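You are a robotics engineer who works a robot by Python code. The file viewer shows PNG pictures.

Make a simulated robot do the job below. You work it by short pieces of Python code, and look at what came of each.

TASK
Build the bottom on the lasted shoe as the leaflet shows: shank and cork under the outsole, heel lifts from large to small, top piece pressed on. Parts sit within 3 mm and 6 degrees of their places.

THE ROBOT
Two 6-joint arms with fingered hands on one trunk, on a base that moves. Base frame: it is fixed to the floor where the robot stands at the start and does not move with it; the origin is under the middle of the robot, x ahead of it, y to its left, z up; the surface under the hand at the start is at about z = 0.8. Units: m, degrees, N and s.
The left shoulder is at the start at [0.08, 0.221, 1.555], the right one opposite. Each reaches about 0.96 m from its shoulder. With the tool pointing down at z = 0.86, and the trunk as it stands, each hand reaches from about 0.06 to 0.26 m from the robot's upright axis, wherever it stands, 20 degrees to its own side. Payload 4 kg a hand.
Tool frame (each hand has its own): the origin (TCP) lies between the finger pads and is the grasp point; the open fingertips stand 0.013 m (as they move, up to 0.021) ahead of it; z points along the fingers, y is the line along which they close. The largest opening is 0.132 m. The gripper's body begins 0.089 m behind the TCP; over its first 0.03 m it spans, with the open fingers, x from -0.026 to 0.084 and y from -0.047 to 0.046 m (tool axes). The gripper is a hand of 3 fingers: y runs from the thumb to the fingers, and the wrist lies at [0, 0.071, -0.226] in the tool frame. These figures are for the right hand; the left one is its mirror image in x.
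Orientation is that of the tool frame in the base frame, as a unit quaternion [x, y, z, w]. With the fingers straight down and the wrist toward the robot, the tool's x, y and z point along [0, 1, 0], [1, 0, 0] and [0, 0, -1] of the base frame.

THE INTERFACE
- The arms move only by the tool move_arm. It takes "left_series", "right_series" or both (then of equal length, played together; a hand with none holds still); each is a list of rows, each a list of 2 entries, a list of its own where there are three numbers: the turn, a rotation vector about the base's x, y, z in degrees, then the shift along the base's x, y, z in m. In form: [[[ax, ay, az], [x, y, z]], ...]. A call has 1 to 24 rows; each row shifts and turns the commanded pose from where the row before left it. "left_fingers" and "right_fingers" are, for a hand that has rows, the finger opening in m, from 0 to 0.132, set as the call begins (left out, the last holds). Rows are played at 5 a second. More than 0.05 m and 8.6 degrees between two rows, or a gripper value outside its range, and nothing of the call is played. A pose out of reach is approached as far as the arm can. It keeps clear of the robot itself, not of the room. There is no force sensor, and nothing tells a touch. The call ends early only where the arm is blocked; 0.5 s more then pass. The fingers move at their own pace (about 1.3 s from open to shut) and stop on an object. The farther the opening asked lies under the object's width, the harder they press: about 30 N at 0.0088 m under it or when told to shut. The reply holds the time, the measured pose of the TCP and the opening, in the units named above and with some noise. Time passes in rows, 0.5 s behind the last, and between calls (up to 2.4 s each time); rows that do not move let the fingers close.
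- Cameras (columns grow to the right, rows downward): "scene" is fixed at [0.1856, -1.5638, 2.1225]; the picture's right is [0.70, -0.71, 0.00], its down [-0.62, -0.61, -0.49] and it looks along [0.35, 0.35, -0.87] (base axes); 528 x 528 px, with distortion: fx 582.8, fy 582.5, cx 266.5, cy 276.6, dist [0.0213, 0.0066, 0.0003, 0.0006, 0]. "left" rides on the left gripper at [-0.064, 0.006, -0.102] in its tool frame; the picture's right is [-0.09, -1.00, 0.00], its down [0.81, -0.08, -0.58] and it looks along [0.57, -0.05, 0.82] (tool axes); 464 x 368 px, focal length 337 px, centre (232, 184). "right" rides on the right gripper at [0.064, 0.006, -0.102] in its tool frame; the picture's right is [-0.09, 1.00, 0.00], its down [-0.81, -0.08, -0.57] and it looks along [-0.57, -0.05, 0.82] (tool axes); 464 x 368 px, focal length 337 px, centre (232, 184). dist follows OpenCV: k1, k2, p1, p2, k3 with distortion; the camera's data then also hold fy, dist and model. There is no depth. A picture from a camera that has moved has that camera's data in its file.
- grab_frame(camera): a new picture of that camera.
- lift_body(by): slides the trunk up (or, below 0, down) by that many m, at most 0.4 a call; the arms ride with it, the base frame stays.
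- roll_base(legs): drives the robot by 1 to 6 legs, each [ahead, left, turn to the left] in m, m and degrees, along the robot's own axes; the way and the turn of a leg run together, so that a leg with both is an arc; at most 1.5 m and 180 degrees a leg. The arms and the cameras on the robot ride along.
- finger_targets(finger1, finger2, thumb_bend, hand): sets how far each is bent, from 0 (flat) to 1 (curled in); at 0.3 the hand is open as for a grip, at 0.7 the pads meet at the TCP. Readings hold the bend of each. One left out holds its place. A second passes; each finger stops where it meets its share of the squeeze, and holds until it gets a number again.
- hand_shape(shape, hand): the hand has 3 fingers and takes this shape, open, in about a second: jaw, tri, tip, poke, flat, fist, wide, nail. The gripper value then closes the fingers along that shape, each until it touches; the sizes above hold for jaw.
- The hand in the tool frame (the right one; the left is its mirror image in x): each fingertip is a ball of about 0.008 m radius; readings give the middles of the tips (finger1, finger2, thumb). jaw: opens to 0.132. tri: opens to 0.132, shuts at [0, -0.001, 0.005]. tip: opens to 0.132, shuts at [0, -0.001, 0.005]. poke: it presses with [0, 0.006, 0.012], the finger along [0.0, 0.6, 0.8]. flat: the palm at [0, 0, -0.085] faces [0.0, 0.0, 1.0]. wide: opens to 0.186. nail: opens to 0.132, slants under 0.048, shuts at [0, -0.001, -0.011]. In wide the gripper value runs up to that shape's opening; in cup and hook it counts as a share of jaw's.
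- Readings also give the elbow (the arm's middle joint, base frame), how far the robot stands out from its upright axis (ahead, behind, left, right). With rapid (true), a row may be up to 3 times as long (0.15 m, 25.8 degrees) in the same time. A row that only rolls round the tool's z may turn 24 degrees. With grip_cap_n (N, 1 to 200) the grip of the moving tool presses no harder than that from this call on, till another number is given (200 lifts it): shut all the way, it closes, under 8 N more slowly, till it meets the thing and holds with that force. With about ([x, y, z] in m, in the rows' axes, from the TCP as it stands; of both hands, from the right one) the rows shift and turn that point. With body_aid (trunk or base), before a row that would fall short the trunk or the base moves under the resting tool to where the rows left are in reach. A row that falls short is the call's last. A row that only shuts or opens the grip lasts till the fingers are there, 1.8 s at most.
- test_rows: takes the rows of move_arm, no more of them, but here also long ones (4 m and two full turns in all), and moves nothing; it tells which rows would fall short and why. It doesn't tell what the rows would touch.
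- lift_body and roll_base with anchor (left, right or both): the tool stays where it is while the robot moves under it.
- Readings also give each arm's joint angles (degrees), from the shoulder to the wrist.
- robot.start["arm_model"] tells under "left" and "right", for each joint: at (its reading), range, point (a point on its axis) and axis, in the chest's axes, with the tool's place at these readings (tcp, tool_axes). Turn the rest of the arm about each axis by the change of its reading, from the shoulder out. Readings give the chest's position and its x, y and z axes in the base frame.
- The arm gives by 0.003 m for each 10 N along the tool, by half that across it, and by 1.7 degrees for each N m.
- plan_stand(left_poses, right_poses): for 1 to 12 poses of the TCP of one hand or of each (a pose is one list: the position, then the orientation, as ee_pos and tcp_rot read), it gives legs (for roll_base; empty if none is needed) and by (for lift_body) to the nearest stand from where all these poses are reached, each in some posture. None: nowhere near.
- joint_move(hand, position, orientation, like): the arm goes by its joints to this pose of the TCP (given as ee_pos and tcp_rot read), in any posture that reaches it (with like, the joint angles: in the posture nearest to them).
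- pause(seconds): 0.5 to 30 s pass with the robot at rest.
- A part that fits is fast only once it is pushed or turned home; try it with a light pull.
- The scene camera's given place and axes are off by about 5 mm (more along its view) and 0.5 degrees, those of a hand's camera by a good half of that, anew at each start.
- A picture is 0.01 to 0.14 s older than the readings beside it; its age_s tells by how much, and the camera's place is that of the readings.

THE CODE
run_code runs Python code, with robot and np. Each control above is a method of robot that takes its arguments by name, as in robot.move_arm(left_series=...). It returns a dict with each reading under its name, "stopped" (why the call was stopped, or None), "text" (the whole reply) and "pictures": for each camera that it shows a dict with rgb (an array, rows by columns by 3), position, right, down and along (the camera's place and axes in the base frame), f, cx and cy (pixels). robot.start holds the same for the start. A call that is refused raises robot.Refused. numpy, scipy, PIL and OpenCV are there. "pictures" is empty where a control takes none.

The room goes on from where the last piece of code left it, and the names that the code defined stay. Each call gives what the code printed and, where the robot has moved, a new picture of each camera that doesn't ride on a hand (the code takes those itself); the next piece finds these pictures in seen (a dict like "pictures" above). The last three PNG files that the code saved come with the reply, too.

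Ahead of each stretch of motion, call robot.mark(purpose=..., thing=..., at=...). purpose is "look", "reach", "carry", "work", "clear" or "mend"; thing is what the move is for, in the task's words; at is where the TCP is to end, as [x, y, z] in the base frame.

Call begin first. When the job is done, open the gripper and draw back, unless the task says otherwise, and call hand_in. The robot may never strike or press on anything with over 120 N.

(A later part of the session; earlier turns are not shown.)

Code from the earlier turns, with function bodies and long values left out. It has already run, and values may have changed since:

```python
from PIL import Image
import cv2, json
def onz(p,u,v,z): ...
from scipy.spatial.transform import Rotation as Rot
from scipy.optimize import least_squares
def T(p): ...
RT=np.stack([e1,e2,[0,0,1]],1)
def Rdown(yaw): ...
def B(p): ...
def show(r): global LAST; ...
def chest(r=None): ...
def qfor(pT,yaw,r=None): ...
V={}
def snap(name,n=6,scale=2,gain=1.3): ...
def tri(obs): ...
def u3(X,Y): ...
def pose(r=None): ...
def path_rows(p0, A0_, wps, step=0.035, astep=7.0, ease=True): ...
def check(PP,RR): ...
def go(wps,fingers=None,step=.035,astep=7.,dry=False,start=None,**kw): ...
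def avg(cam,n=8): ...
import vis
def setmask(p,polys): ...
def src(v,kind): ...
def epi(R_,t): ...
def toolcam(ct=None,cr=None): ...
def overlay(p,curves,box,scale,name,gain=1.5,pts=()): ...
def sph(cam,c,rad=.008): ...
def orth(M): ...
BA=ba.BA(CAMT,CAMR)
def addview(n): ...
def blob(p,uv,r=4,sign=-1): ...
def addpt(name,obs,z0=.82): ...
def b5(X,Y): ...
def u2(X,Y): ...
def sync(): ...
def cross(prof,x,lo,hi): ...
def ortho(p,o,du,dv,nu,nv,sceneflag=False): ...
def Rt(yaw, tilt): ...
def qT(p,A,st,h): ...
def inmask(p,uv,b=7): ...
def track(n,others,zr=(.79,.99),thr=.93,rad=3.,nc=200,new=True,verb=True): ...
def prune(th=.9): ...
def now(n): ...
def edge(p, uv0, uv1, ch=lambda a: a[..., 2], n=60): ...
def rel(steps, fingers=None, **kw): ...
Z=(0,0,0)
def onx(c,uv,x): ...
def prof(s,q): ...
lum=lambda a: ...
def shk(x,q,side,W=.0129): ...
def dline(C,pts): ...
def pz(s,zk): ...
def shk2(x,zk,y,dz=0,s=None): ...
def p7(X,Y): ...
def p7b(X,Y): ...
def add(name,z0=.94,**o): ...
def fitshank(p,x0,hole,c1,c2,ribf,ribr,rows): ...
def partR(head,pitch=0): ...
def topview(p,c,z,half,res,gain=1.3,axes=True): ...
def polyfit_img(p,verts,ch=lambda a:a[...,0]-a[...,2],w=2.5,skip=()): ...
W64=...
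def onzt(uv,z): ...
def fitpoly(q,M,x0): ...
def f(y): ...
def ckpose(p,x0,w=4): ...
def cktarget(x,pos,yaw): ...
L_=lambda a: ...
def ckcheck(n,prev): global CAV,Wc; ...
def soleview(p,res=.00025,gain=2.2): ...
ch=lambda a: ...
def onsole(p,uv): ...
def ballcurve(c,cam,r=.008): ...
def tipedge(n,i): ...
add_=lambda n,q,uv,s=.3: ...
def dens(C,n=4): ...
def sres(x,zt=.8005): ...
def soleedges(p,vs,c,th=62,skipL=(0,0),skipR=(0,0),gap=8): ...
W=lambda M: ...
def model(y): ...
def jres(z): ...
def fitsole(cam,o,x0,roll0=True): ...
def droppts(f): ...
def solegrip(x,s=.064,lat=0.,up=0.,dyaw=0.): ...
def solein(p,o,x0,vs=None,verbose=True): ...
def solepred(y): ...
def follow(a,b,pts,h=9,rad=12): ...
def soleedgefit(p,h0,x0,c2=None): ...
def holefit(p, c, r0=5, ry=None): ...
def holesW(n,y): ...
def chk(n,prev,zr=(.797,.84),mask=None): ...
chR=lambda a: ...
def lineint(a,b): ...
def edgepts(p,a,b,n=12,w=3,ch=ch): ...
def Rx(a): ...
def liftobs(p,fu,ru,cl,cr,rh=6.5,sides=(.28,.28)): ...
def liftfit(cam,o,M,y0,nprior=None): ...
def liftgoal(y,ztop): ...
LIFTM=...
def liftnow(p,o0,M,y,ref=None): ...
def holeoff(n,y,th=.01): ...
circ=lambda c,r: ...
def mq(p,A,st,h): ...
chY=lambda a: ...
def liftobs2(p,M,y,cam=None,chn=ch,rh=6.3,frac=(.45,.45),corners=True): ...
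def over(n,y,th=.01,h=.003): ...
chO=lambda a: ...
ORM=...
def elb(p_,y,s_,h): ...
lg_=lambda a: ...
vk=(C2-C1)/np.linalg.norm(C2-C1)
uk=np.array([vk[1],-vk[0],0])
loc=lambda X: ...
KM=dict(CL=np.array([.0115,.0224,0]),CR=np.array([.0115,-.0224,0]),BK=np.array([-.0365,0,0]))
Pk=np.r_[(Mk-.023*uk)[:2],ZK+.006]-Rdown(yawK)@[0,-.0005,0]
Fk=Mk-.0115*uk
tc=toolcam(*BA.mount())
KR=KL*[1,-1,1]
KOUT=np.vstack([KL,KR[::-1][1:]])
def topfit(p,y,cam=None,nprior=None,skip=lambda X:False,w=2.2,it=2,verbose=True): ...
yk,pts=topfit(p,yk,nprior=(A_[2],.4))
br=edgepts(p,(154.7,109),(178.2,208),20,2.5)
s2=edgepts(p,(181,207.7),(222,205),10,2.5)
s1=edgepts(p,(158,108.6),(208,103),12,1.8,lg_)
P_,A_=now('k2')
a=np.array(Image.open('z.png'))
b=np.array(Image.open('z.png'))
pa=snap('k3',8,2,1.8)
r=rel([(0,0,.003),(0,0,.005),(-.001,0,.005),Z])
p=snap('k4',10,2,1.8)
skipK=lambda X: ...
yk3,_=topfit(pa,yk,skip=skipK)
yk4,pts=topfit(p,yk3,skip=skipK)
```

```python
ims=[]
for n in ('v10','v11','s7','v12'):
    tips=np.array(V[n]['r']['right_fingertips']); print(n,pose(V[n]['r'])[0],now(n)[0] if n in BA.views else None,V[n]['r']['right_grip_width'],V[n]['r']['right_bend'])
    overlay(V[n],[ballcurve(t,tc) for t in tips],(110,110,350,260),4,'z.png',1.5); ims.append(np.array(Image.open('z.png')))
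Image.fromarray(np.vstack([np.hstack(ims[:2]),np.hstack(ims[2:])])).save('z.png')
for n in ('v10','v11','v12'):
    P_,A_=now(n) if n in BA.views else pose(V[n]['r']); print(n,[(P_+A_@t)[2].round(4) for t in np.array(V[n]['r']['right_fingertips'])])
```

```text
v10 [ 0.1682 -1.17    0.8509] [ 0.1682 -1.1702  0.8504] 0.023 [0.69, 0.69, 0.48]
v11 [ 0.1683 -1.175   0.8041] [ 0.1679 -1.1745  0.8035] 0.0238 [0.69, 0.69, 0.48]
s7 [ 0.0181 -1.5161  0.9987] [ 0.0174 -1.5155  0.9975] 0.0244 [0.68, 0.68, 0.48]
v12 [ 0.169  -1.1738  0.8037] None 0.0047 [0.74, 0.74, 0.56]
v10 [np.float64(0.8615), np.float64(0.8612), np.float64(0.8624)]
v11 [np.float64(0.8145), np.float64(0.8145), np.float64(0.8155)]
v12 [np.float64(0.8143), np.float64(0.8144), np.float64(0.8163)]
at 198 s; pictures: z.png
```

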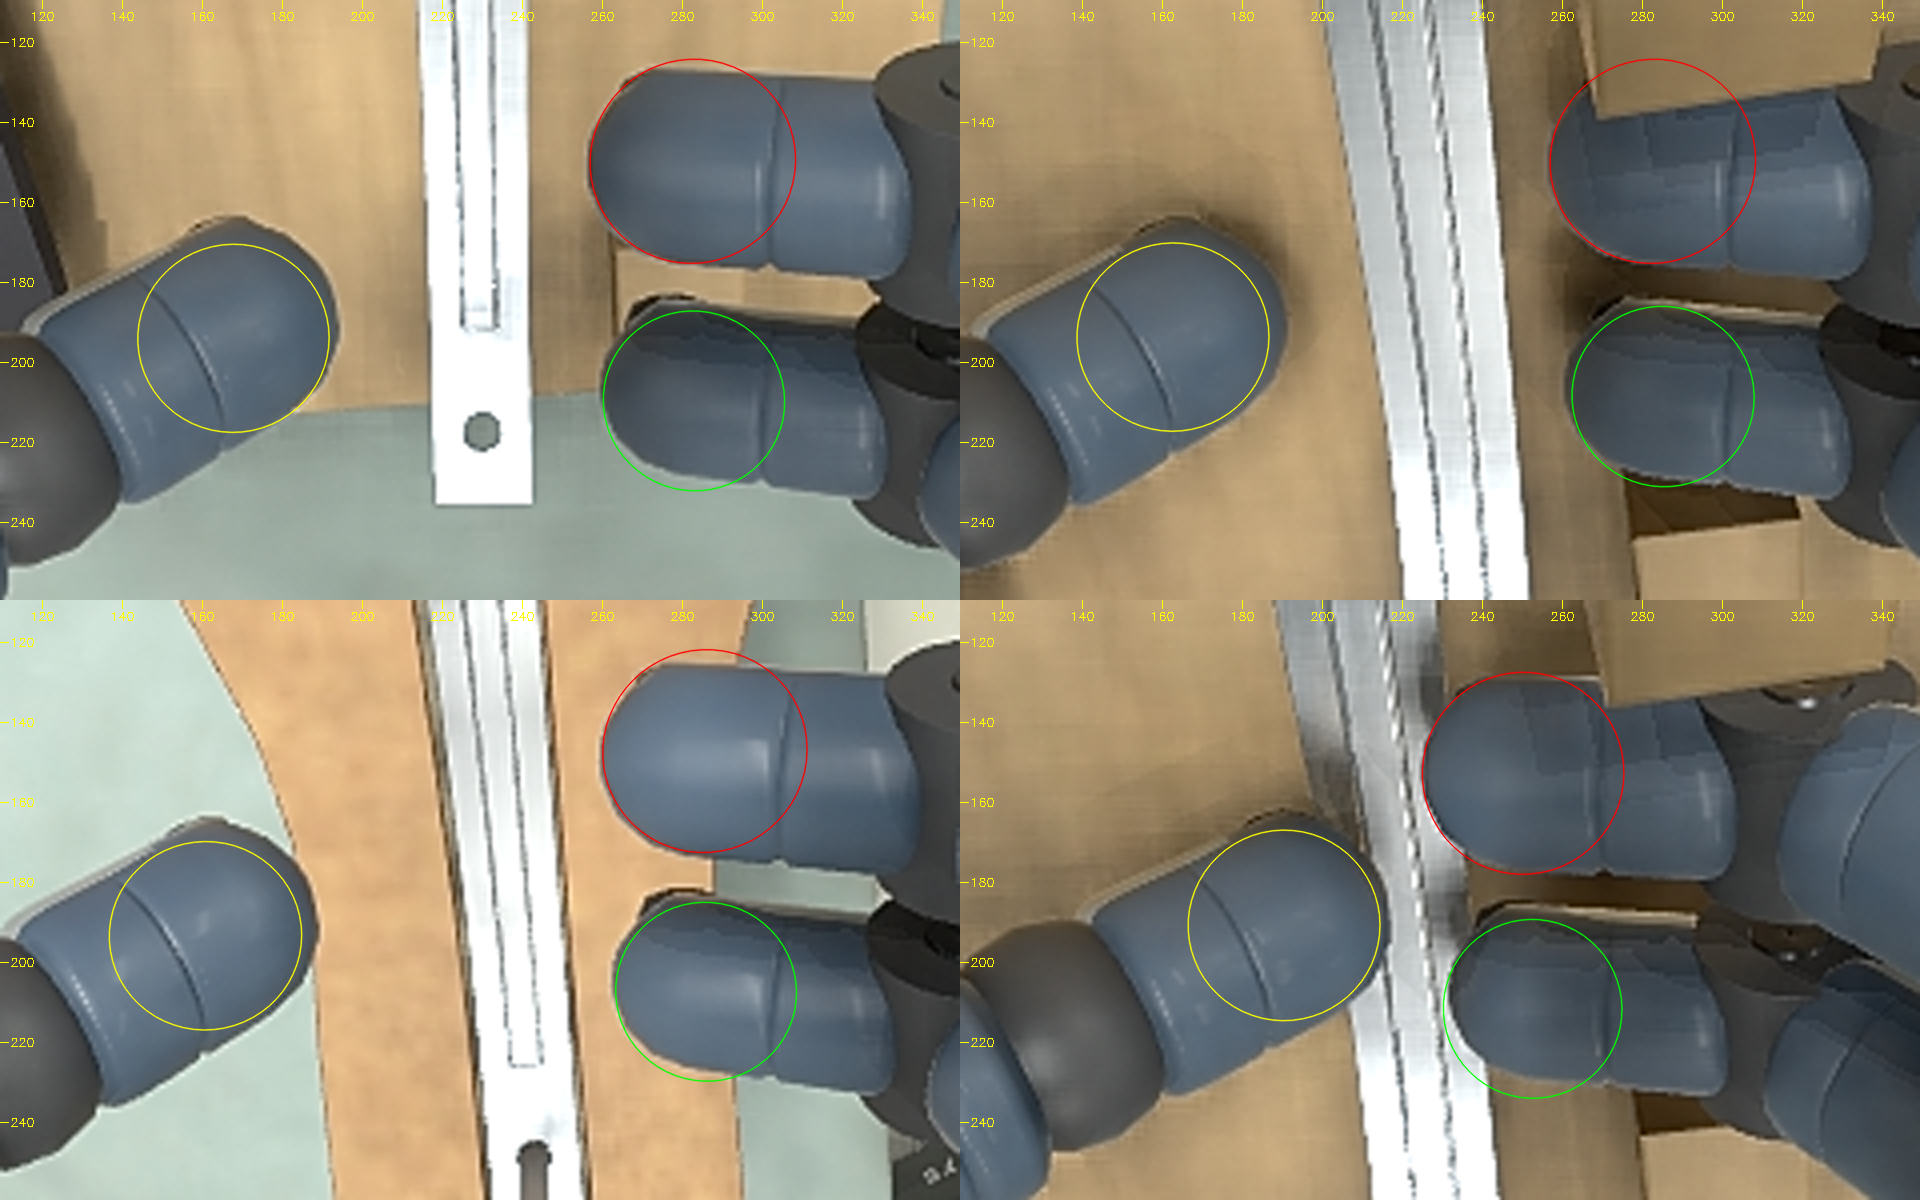

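```python
print('leaflet foot',onz(V['k2'],178,298,.799),onz(V['k2'],330,212,.799))
robot.mark(purpose='mend',thing='black top piece',at=B([.2617,-1.466,.7987]).tolist())
r=robot.hand_shape(shape='nail',hand='right'); show(r)
r=rel([Z,Z,Z,Z,(0,0,-.005),(0,0,-.006),Z],fingers=.0475,grip_cap_n=8); print(r['right_fingertips'],r['right_bend'])
p=snap('k5',10,2,1.8); addview('k5'); P_,A_=now('k5')
y5,pts=topfit(p,np.r_[A_.T@(Fk-.0007*0+uk*.0007-P_),Rot.from_matrix(A_.T@np.stack([uk,vk,[0,0,1]],1)).as_rotvec()],nprior=(A_[2],.4),skip=skipK)
overlay(p,[vis.prj(tc,np.vstack([KOUT,KOUT[:1]])@Rot.from_rotvec(y5[3:]).as_matrix().T+y5[:3])]+[ballcurve(t,tc) for t in np.array(r['right_fingertips'])],(90,85,370,245),4,'z.png',2.5,pts[::2])
```

```text
leaflet foot [ 0.3172 -1.5489  0.799 ] [ 0.3182 -1.451   0.799 ]
t 199.0 stopped None | base T [-0.3974 -1.1078] 33.2 | tcp T [ 0.2618 -1.466   0.8257] yaw 55.85 z [ 0.007   0.0121 -0.9999] | w 0.1309 | q [50.4, 28.3, 0.0, 46.6, -37.3, -88.4, -67.7] chest 1.4913
t 202.7 stopped None | base T [-0.3974 -1.1078] 33.2 | tcp T [ 0.2603 -1.4654  0.8144] yaw 55.85 z [ 0.007   0.0121 -0.9999] | w 0.047 | q [50.4, 29.5, 0.0, 42.7, -37.4, -86.2, -66.0] chest 1.4913
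[[0.0113, 0.0323, -0.0117], [-0.0117, 0.0324, -0.0115], [-0.0004, -0.0323, -0.0121]] [0.59, 0.59, 0.48]
F [-0.0011 -0.0113  0.0089] u [ 0.003 -1.    -0.011] n [-0.     0.011 -1.   ] med 0.12 54
at 203 s; pictures: scene, k5.png, z.png
```

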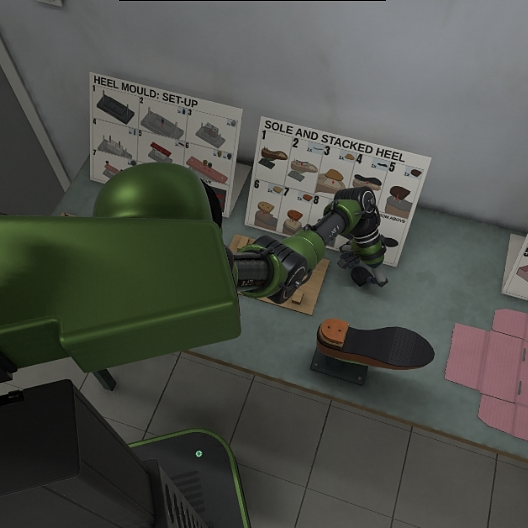

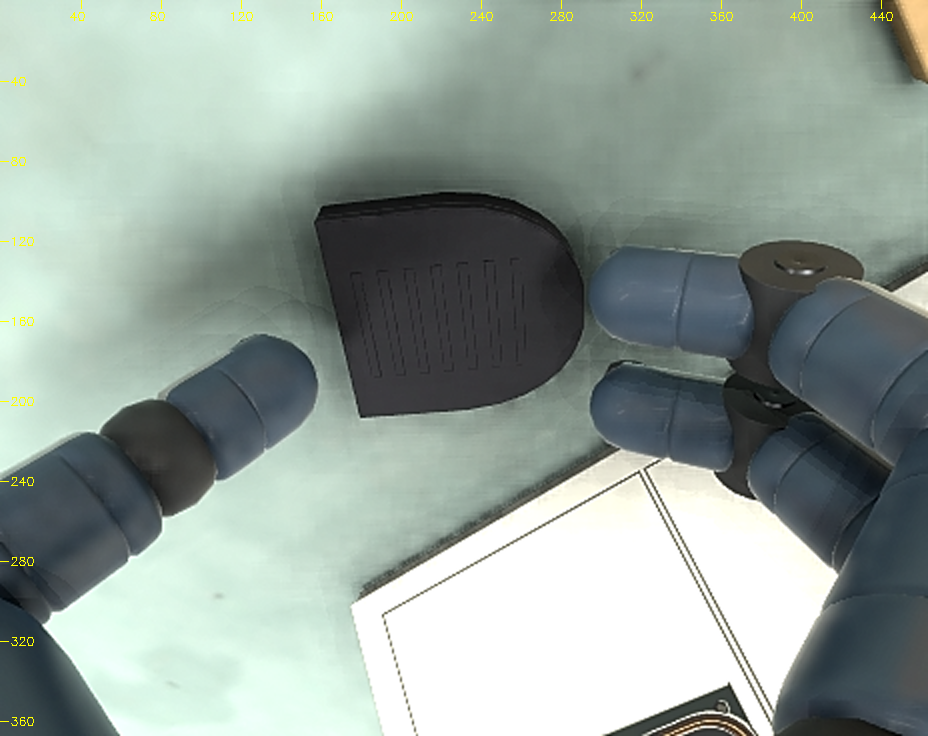

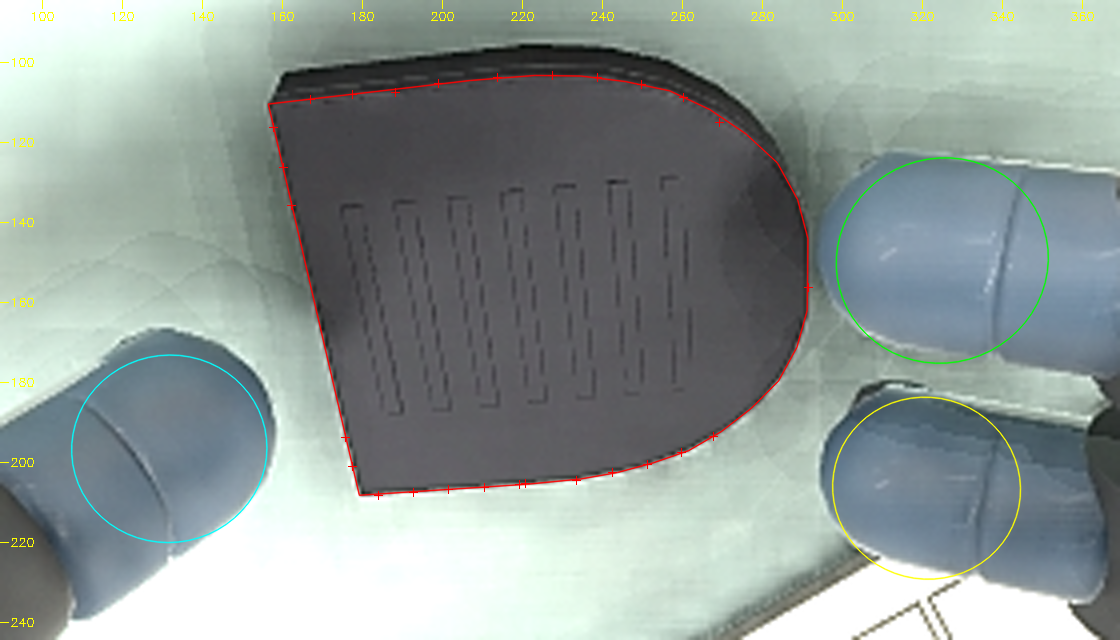

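```python
d=A_@np.array([-.0008,.0007,0]); d[2]=-.0168
r=rel([d*[1,1,.3],d*[0,0,.35],d*[0,0,.25],d*[0,0,.1],Z]); print(r['right_fingertips'])
p=snap('k6',10,2,1.8); addview('k6'); P_,A_=now('k6')
skipN=lambda X:(X[0]>.011 and -.006<X[1]<.019) or (X[0]<-.027)
y6,pts=topfit(p,y5+np.r_[.0008,-.0007,-.0163,0,0,0],nprior=(A_[2],.4),skip=skipN,it=3)
overlay(p,[vis.prj(tc,np.vstack([KOUT,KOUT[:1]])@Rot.from_rotvec(y6[3:]).as_matrix().T+y6[:3])]+[ballcurve(t,tc) for t in np.array(r['right_fingertips'])],(90,95,370,255),4,'z.png',2.5,pts[::2])
```

```text
t 203.9 stopped None | base T [-0.3974 -1.1078] 33.2 | tcp T [ 0.2628 -1.4655  0.798 ] yaw 55.85 z [ 0.0088  0.0111 -0.9999] | w 0.0475 | q [50.3, 32.6, 0.0, 34.2, -37.8, -82.1, -62.6] chest 1.4914
[[0.0113, 0.0323, -0.0117], [-0.0117, 0.0324, -0.0115], [-0.0007, -0.0326, -0.0118]]
F [ 0.0008 -0.0119 -0.0077] u [ 0.003 -1.    -0.013] n [ 0.     0.013 -1.   ] med 0.12 47
at 204 s; pictures: scene, k6.png, z.png
```

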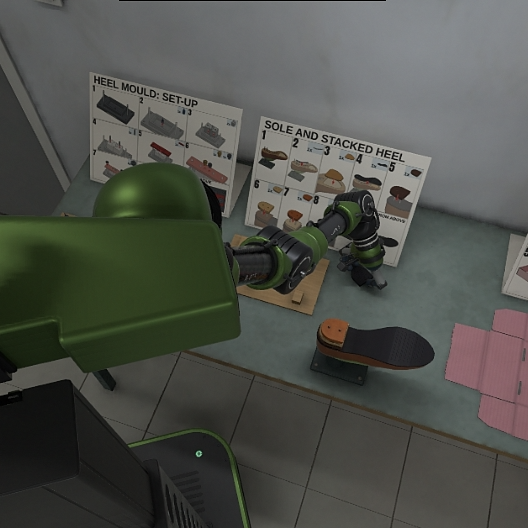

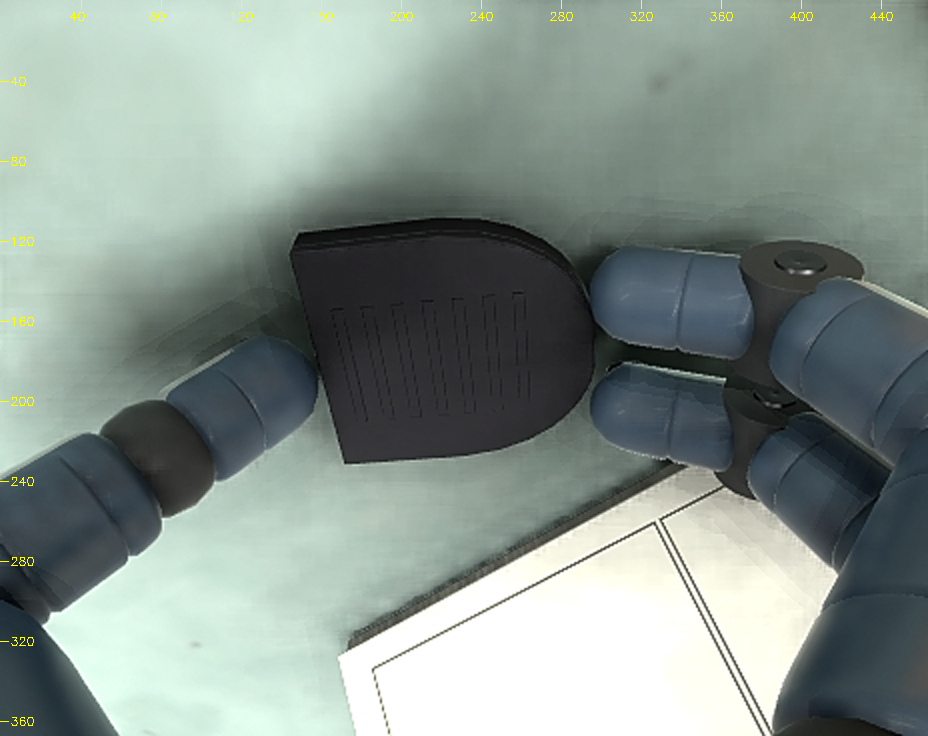

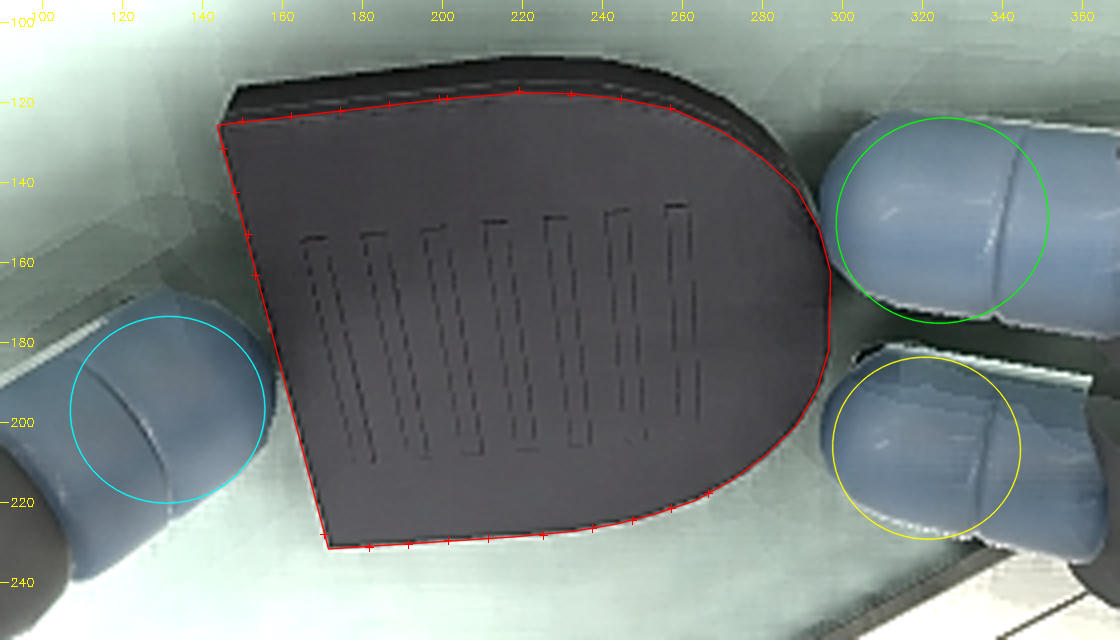

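```python
r=rel([(0,0,-.0013),Z]); print(r['right_fingertips'])
r=rel([Z,Z,Z],fingers=.0,grip_cap_n=8); print(r['right_fingertips'])
p=snap('k7',10,2,1.8); addview('k7')
y7k,pts=topfit(p,y6+np.r_[0,0,-.0005,0,0,0],skip=skipN,it=3)
overlay(p,[vis.prj(tc,np.vstack([KOUT,KOUT[:1]])@Rot.from_rotvec(y7k[3:]).as_matrix().T+y7k[:3])],(90,95,370,255),4,'z.png',2.5,pts[::2])
```

```text
t 204.6 stopped None | base T [-0.3974 -1.1078] 33.2 | tcp T [ 0.2625 -1.4681  0.7982] yaw 55.85 z [ 0.004   0.0069 -1.    ] | w 0.0478 | q [50.3, 32.7, 0.0, 33.9, -37.9, -81.9, -62.5] chest 1.4914
[[0.0113, 0.0323, -0.0117], [-0.0117, 0.0324, -0.0115], [-0.0003, -0.0324, -0.0115]]
t 206.0 stopped None | base T [-0.3974 -1.1078] 33.2 | tcp T [ 0.2607 -1.467   0.799 ] yaw 55.74 z [ 0.0078  0.0094 -0.9999] | w 0.0427 | q [50.4, 32.7, 0.0, 33.9, -37.8, -81.9, -62.5] chest 1.4913
[[0.0119, 0.0282, -0.0109], [-0.0121, 0.0282, -0.0111], [0.0007, -0.0303, -0.013]]
F [ 0.0014 -0.0126 -0.0094] u [-0.006 -1.    -0.007] n [ 0.02   0.007 -1.   ] med 0.16 47
at 206 s; pictures: scene, k7.png, z.png
```

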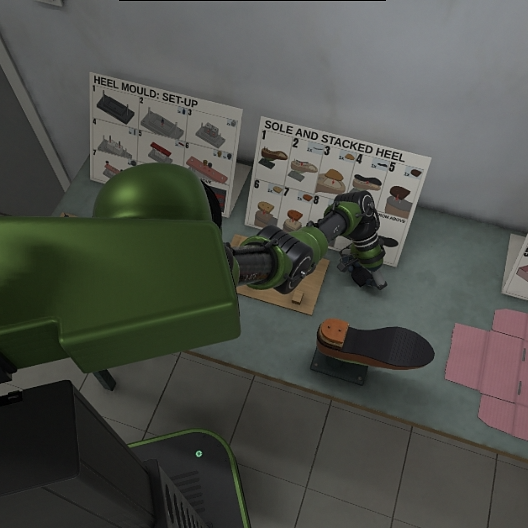

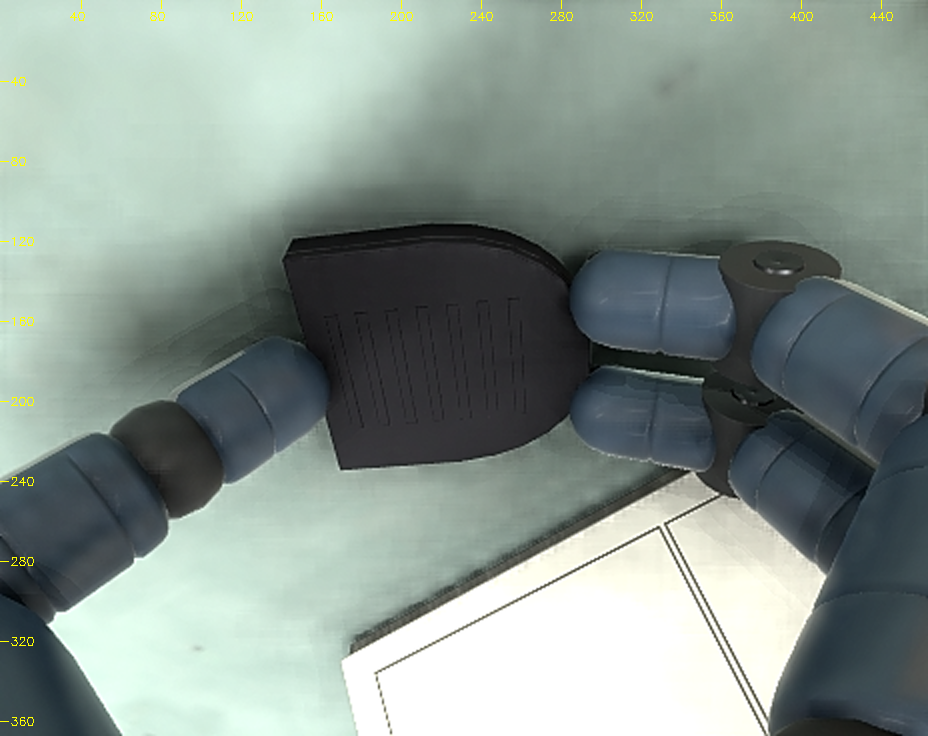

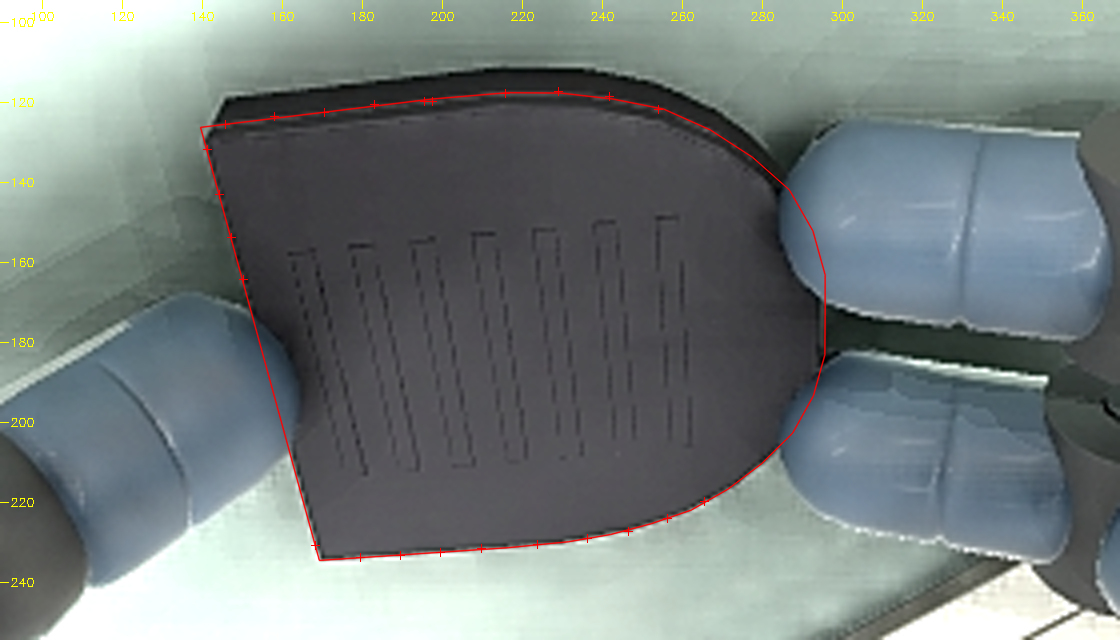

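```python
robot.mark(purpose='carry',thing='black top piece',at=B([.0153,-1.449,.977]).tolist())
r=rel([(0,0,.008),(0,0,.008),Z]); print(r['right_fingertips'])
p=snap('k8',10,2,1.8); addview('k8')
KP=[(142,129),(170,233),(215,152),(225,207),(255,149)]
print(follow(V['k7'],p,KP,8).round(2))
```

```text
t 207.1 stopped None | base T [-0.3974 -1.1078] 33.2 | tcp T [ 0.263  -1.4646  0.8135] yaw 55.85 z [ 0.0077  0.0094 -0.9999] | w 0.0371 | q [50.3, 30.0, 0.0, 41.6, -37.4, -85.7, -65.6] chest 1.4913
[[0.0116, 0.026, -0.0111], [-0.0114, 0.026, -0.0116], [0.0001, -0.0268, -0.0133]]
[[ -2.84  -5.52   0.95]
 [ -3.11  -9.78   0.99]
 [  6.91  -6.08   0.67]
 [  5.97 -10.32   0.83]
 [ -8.95  -2.93   0.79]]
at 207 s; pictures: scene, k8.png
```

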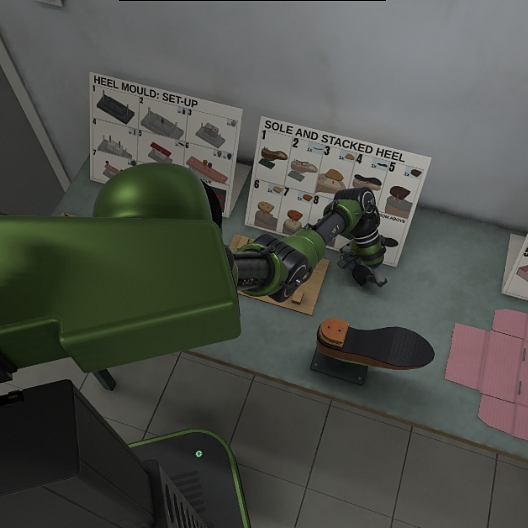

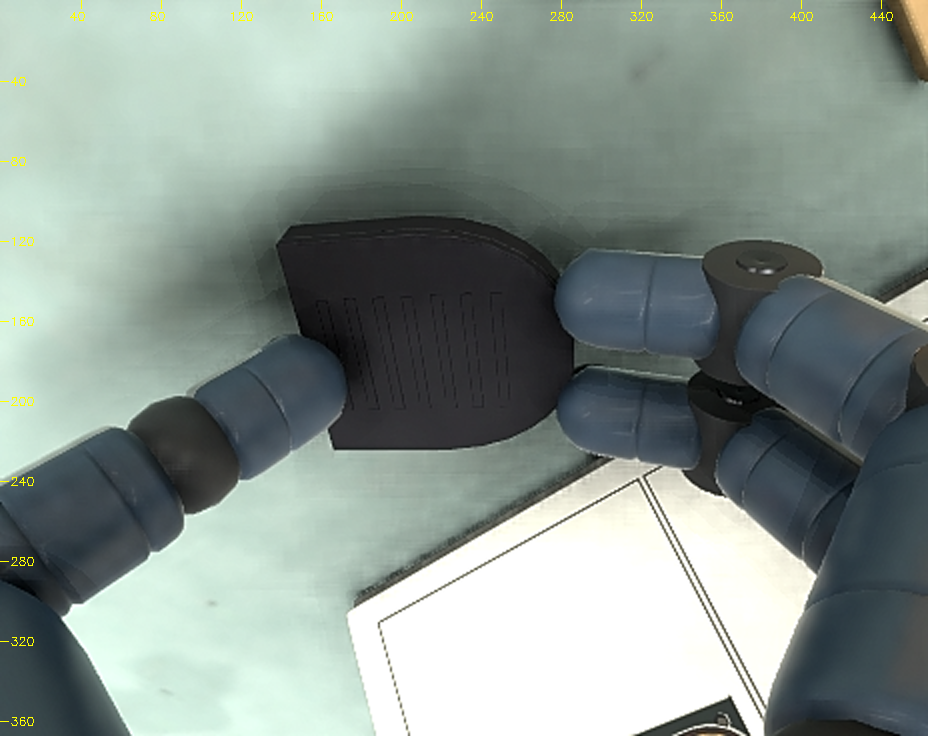

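```python
def topinit(cl,cr,bk,y0):
    s=least_squares(lambda z:np.r_[np.concatenate([vis.prj(tc,Rot.from_rotvec(z[3:]).apply(KM[k])+z[:3])-uv for k,uv in (('CR',cl),('CL',cr))]),vis.prj(tc,Rot.from_rotvec(z[3:]).apply(KM['BK'])+z[:3])[0]-bk,(z[3:]-y0[3:])*2],y0,x_scale=[.001]*3+[.02]*3); return s.x
y0=topinit((137.7,121.5),(166,224.5),286.5,y6); print(y0[:3])
skipN2=lambda X:(X[0]>.011 and -.008<X[1]<.02) or (X[0]<-.027 and not abs(X[1])<.0015)
y8,pts=topfit(p,y0,skip=skipN2,it=3)
def drawtop(p,y,pts,name='z.png',th=.008):
    Rl=Rot.from_rotvec(y[3:]).as_matrix(); C=np.vstack([KOUT,KOUT[:1]])
    overlay(p,[vis.prj(tc,C@Rl.T+y[:3]),vis.prj(tc,(KR-[0,0,th])@Rl.T+y[:3])],(110,95,330,245),5,name,3.,pts[::2])
drawtop(p,y8,pts)
Rl=Rot.from_rotvec(y8[3:]).as_matrix(); print([(Rl@X+y8[:3]).round(4) for X in ([.0115,0,0],[-.035,.0095,0],[-.035,-.0095,0])])
```

```text
[ 0.0005 -0.0149 -0.0032]
F [ 0.0009 -0.0153 -0.0038] u [-0.018 -0.993  0.115] n [ 0.027 -0.115 -0.993] med 0.13 48
[array([ 0.0007, -0.0267, -0.0025]), array([-0.008 ,  0.0196, -0.0081]), array([ 0.011 ,  0.0194, -0.0076])]
at 207 s; pictures: z.png
```

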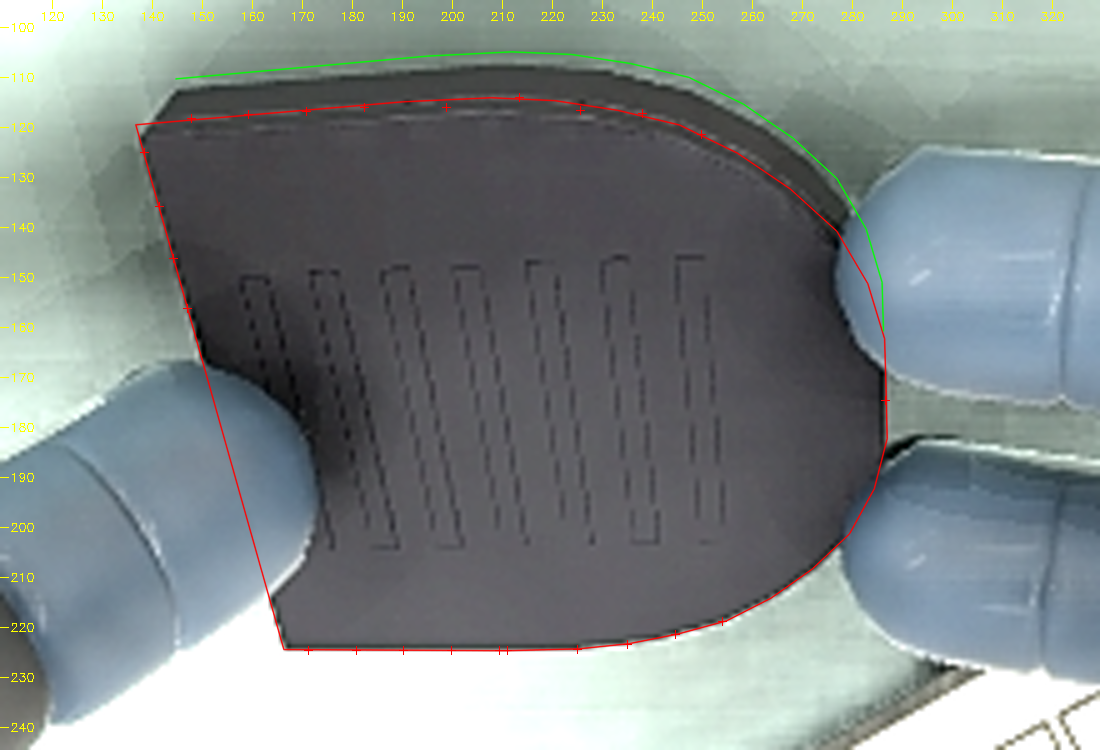

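```python
TH=.0077
def toppts(p,y,cam,skip,w):
    Rl=Rot.from_rotvec(y[3:]).as_matrix(); Pj=lambda X: vis.prj(cam,np.array(X)@Rl.T+y[:3])
    br_=np.array([[.0115,t,0] for t in np.linspace(-.020,.020,28)]); sides=np.array([[x,s*(.0224+(.0115-x)*.02),0] for s in(1,-1) for x in np.linspace(.009,-.006,10)]); arc=dens(KOUT[1:-1],3)
    T_,B_=[],[]
    for name,S_ in (('b',br_),('s',sides),('a',arc)):
        for i,X in enumerate(S_):
            if skip(X): continue
            nrm_={'b':np.array([1.,0,0]),'s':np.array([0,np.sign(X[1]),0.])}.get(name)
            if nrm_ is None: t_=S_[min(i+1,len(S_)-1)]-S_[max(i-1,0)]; nrm_=np.array([t_[1],-t_[0],0]); nrm_*=np.sign(nrm_@(X-[-.012,0,0]))/np.linalg.norm(nrm_)
            side=(cam['position']-(Rl@X+y[:3]))@(Rl@nrm_); X2=X-[0,0,TH] if side>0 else X
            a=Pj(X2); n2=Pj(X2+nrm_*.001)-a; n2/=np.linalg.norm(n2)
            (B_ if side>0 else T_).append(edge(p,a-n2*w,a+n2*w,ch))
    return np.array(T_),np.array(B_)
def silfit(p,y,skip,cam=None,nprior=None,extra=None,ws=(4.5,2.5,2),verbose=True):
    cam=cam or tc; CL_=np.vstack([KOUT,KOUT[:1]])
    for w in ws:
        T_,B_=toppts(p,y,cam,skip,w)
        def f(z):
            Rr=Rot.from_rotvec(z[3:]).as_matrix(); r=[dline(vis.prj(cam,CL_@Rr.T+z[:3]),T_),dline(vis.prj(cam,(CL_-[0,0,TH])@Rr.T+z[:3]),B_)]
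            if nprior is not None: r.append((Rr[:,2]-nprior[0])/np.radians(nprior[1])*.3)
            if extra is not None: r.append((vis.prj(cam,extra[0]@Rr.T+z[:3])-extra[1]).ravel()*.7)
            return np.concatenate(r)
        s=least_squares(f,y,loss='soft_l1',f_scale=.3,x_scale=[.001]*3+[.02]*3); y=s.x; Rr=Rot.from_rotvec(y[3:]).as_matrix()
    if verbose: print('F',y[:3].round(4),'u',Rr[:,0].round(3),'n',Rr[:,2].round(3),'med',np.median(abs(s.fun)).round(2),len(T_),len(B_),'ends',[(Rr@X+y[:3]).round(4).tolist() for X in ([.0115,0,0],[-.035,0,0])])
    return y,np.vstack([T_,B_])
y6s,_=silfit(V['k6'],y6,skipN,nprior=(now('k6')[1][2],.4))
y6f,_=silfit(V['k6'],y6,skipN)
y7s,_=silfit(V['k7'],y6+np.r_[-.001,-.0007,0,0,0,0],skipN)
y8s,pts=silfit(p,y8+np.r_[-.001,0,.001,0,0,0],skipN2)
drawtop(p,y8s,pts,th=TH)
def rect(p,y,cam=None,res=.0001):
    cam=cam or tc; Rl=Rot.from_rotvec(y[3:]).as_matrix(); xx,yy=np.meshgrid(np.arange(.016,-.041,-res),np.arange(-.027,.027,res))
    uv=vis.prj(cam,np.stack([xx,yy,0*xx],-1)@Rl.T+y[:3]).astype(np.float32); return cv2.remap(p['rgb'].astype(np.float32),uv[...,0],uv[...,1],cv2.INTER_CUBIC)
Image.fromarray(np.clip(np.hstack([rect(V['k6'],y6s),rect(p,y8s)])*4,0,255).astype(np.uint8)).save('z2.png')
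```

```text
F [ 0.0006 -0.0119 -0.0076] u [ 0.001 -1.    -0.013] n [-0.002  0.013 -1.   ] med 0.12 36 25 ends [[0.0006, -0.0234, -0.0078], [0.0006, 0.0231, -0.0072]]
F [ 0.0008 -0.0118 -0.0079] u [ 0.005 -1.    -0.018] n [-0.009  0.018 -1.   ] med 0.1 36 25 ends [[0.0008, -0.0233, -0.0081], [0.0006, 0.0232, -0.0073]]
F [ 0.0003 -0.0127 -0.009 ] u [ 0.001 -1.    -0.016] n [-0.013  0.016 -1.   ] med 0.09 36 25 ends [[0.0003, -0.0242, -0.0091], [0.0002, 0.0223, -0.0084]]
F [ 0.0001 -0.0153 -0.0036] u [-0.006 -0.995  0.101] n [-0.001 -0.101 -0.995] med 0.07 38 25 ends [[0.0, -0.0267, -0.0024], [0.0003, 0.0195, -0.0071]]
at 207 s; pictures: z.png, z2.png
```

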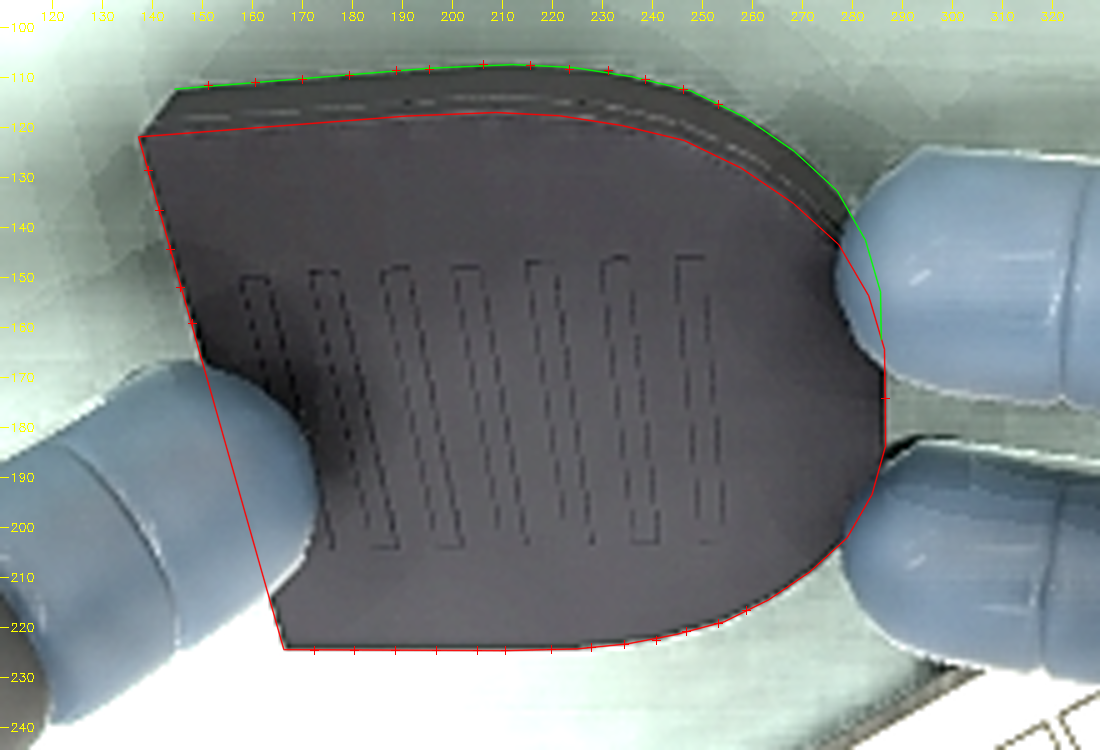

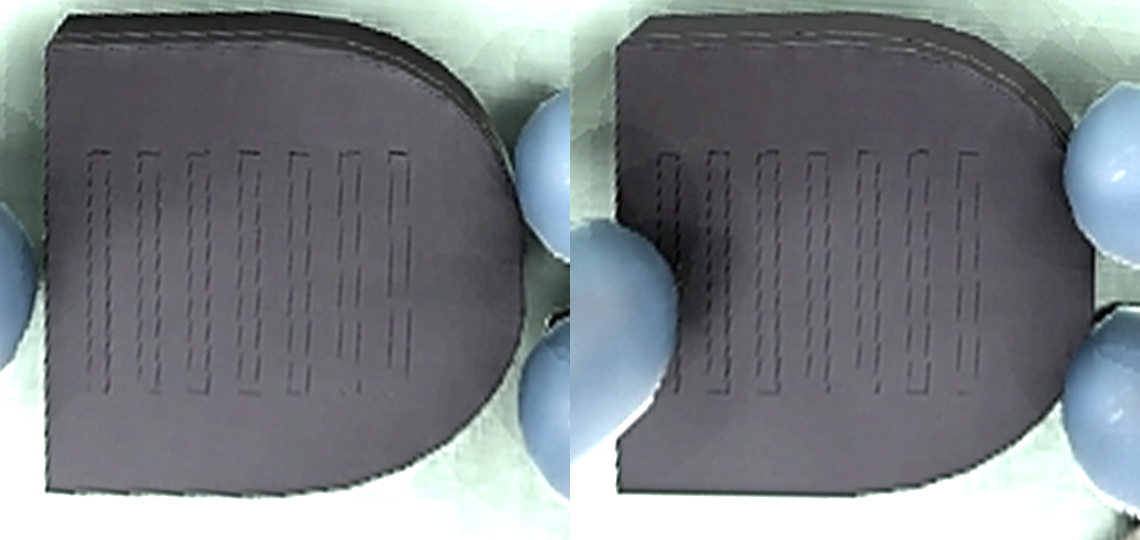

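```python
robot.mark(purpose='mend',thing='black top piece',at=B([.2625,-1.466,.8008]).tolist())
r=rel([(0,0,-.006),(0,0,-.004),(0,0,-.0027),Z]); print(r['right_fingertips'])
p=snap('k9',10,2,1.8); addview('k9')
y9,pts=silfit(p,y8s+np.r_[0,0,-.001,0,0,0],skipN2); drawtop(p,y9,pts,th=TH)
```

```text
t 208.1 stopped None | base T [-0.3974 -1.1078] 33.2 | tcp T [ 0.2623 -1.4669  0.8037] yaw 55.85 z [ 0.0067  0.0077 -0.9999] | w 0.037 | q [50.3, 32.0, 0.0, 36.1, -37.8, -83.1, -63.3] chest 1.4911
[[0.0116, 0.026, -0.0111], [-0.0114, 0.026, -0.0116], [0.0001, -0.0268, -0.0133]]
F [-0.     -0.0149 -0.0037] u [-0.008 -0.996  0.089] n [-0.004 -0.089 -0.996] med 0.12 38 25 ends [[-0.0001, -0.0263, -0.0027], [0.0003, 0.02, -0.0068]]
at 208 s; pictures: scene, k9.png, z.png
```

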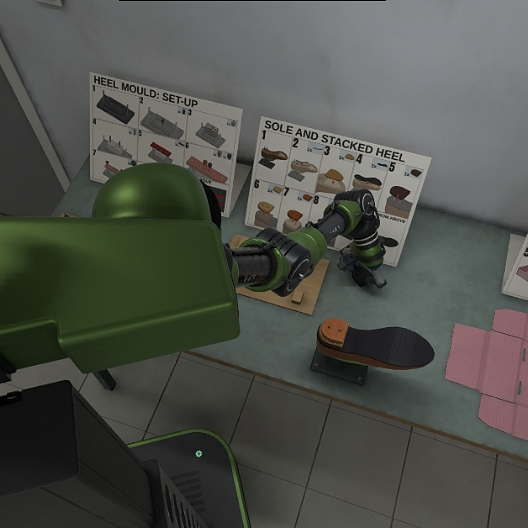

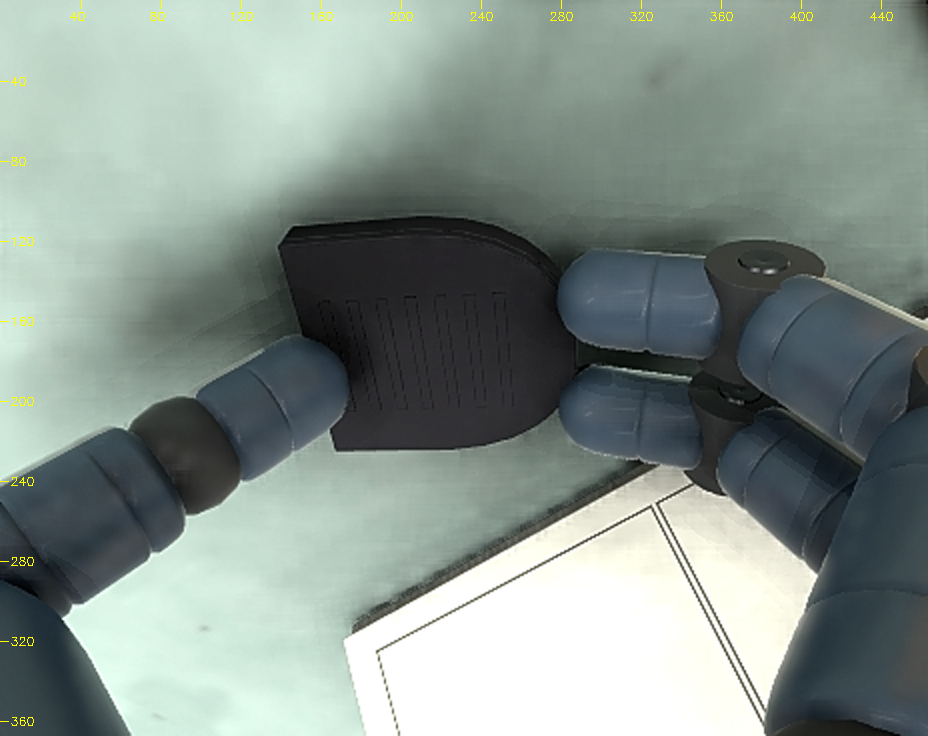

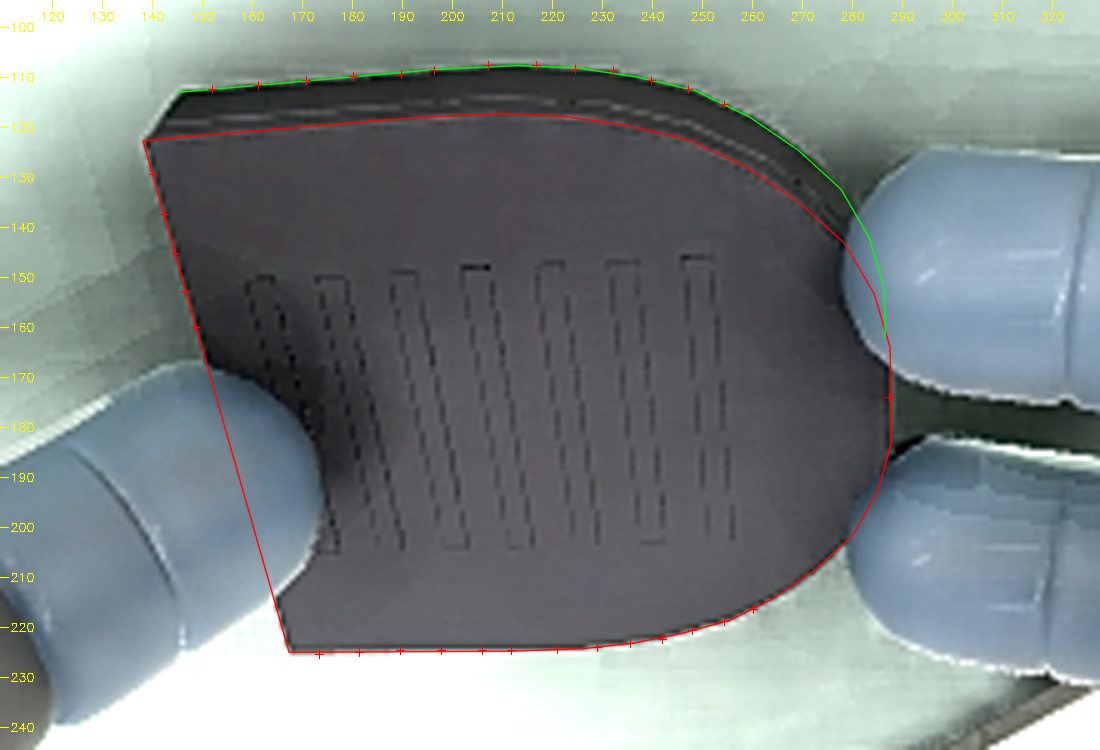

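```python
robot.mark(purpose='carry',thing='black top piece',at=B([.0153,-1.449,.98]).tolist())
r=rel([(0,0,.006),(0,0,.008),(-.004,0,.008),((-.01,0,.006),(0,0,2)),((-.012,0,.003),(0,0,2)),Z]); print(r['right_fingertips'])
p=snap('k10',10,2,1.8); addview('k10')
y10,pts=silfit(p,y8s,skipN2); print(follow(V['k8'],p,[(138,121),(166,224),(190,152),(238,201)],7,4).round(2))
```

```text
t 209.5 stopped None | base T [-0.3974 -1.1078] 33.2 | tcp T [ 0.2356 -1.4658  0.8311] yaw 59.99 z [ 0.0056  0.0106 -0.9999] | w 0.0369 | q [51.0, 21.6, 0.0, 58.2, -38.2, -89.6, -74.4] chest 1.4912
[[0.0116, 0.026, -0.0111], [-0.0114, 0.026, -0.0116], [0.0001, -0.0268, -0.0133]]
F [-0.     -0.0148 -0.0034] u [-0.008 -0.995  0.094] n [-0.002 -0.094 -0.996] med 0.08 38 25 ends [[-0.0001, -0.0263, -0.0023], [0.0002, 0.02, -0.0067]]
[[ 2.09 -0.93  0.88]
 [ 1.23 -0.18  0.99]
 [ 1.42 -0.31  0.75]
 [ 1.04 -2.83  0.79]]
at 210 s; pictures: scene, k10.png
```

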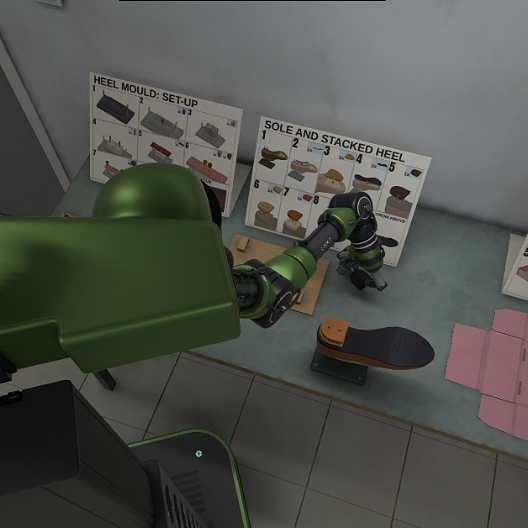

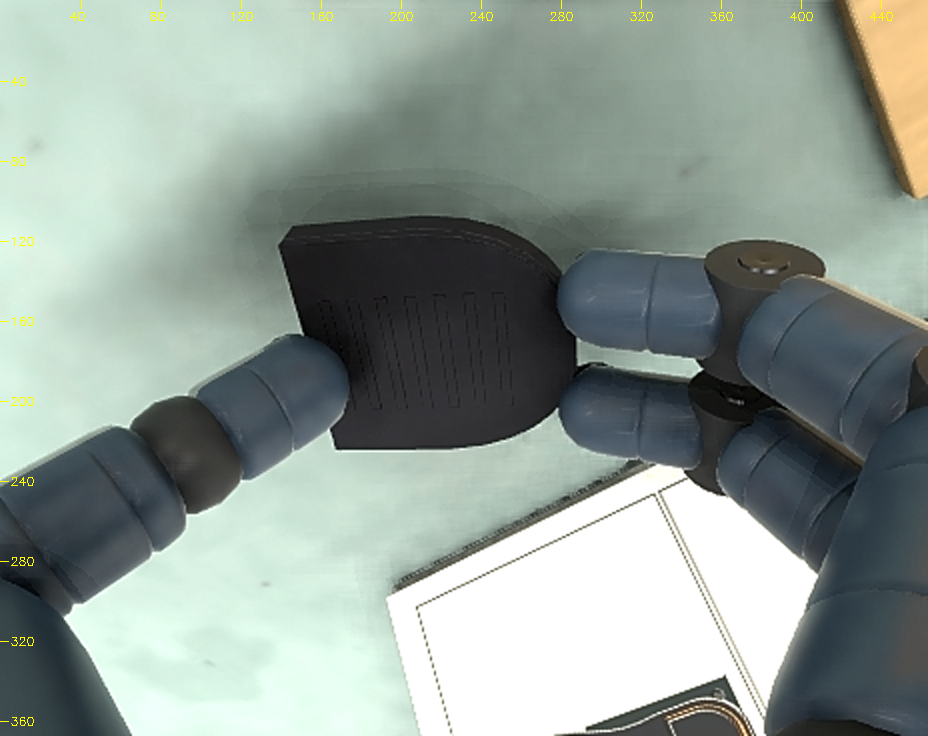

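```python
Pt,At=liftgoal(y10,BA.X['pinF'][2]+TH+.003); print(Pt,At[:,2],np.degrees(np.arctan2(At[1,1],At[0,1])))
Aw=lambda yaw,f: Rdown(yaw)@Rx(np.radians(-.8+f*6.2))
print(Rot.from_matrix(Rdown(90).T@At).as_rotvec(degrees=True))
wps=[((.165,-1.46,.91),Aw(74,.5)),((.10,-1.452,.982),Aw(86,.9)),(Pt+[.027,0,.006],At)]
rows,_=go(wps,dry=True,step=.025,astep=4); t_=robot.test_rows(right_series=rows+[[[0,0,0],(RT@[-.027,0,-.006]).tolist()],[[0,0,0],[0,0,-.012]]])['text']; print(t_)
if 'fall short' not in t_:
    r=go(wps,step=.025,astep=4)
    show(robot.pause(seconds=.6))
    p=snap('k11',12,2,1.5); addview('k11'); print(vis.prj(p,np.array([BA.X['pinF'],BA.X['pinR']])),r['right_fingertips'])
```

```text
[ 0.0154 -1.4461  0.9847] [ 0.0016 -0.0945 -0.9955] 89.73522847084297
[ 5.422  -0.1053  0.259 ]
12 rows; margins [26, 24, 23, 22, 21, 21, 20, 19, 19, 20, 22, 23, 21]
every row is in reach
right fingertips at the last pose, as now bent (base frame): [[0.625, -1.274, 0.982], [0.647, -1.263, 0.982], [0.659, -1.316, 0.988]]
12 rows; margins [26, 24, 23, 22, 21, 21, 20, 19, 19, 20, 22, 23, 21]
t 212.5 stopped None | base T [-0.3974 -1.1078] 33.2 | tcp T [ 0.0418 -1.4462  0.9938] yaw 89.45 z [-0.0003 -0.0883 -0.9961] | w 0.0369 | q [55.8, -14.6, 0.0, 126.5, -40.8, -90.7, -120.9] chest 1.4924
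t 213.1 stopped None | base T [-0.3974 -1.1078] 33.2 | tcp T [ 0.0417 -1.4461  0.9938] yaw 89.43 z [-0.0003 -0.0882 -0.9961] | w 0.0369 | q [55.7, -14.6, 0.0, 126.5, -40.8, -90.7, -120.9] chest 1.4924
[[181.7125  88.4922]
 [248.3138  83.1486]] [[0.0116, 0.026, -0.0111], [-0.0114, 0.026, -0.0116], [0.0001, -0.0268, -0.0133]]
at 213 s; pictures: scene, k11.png
```

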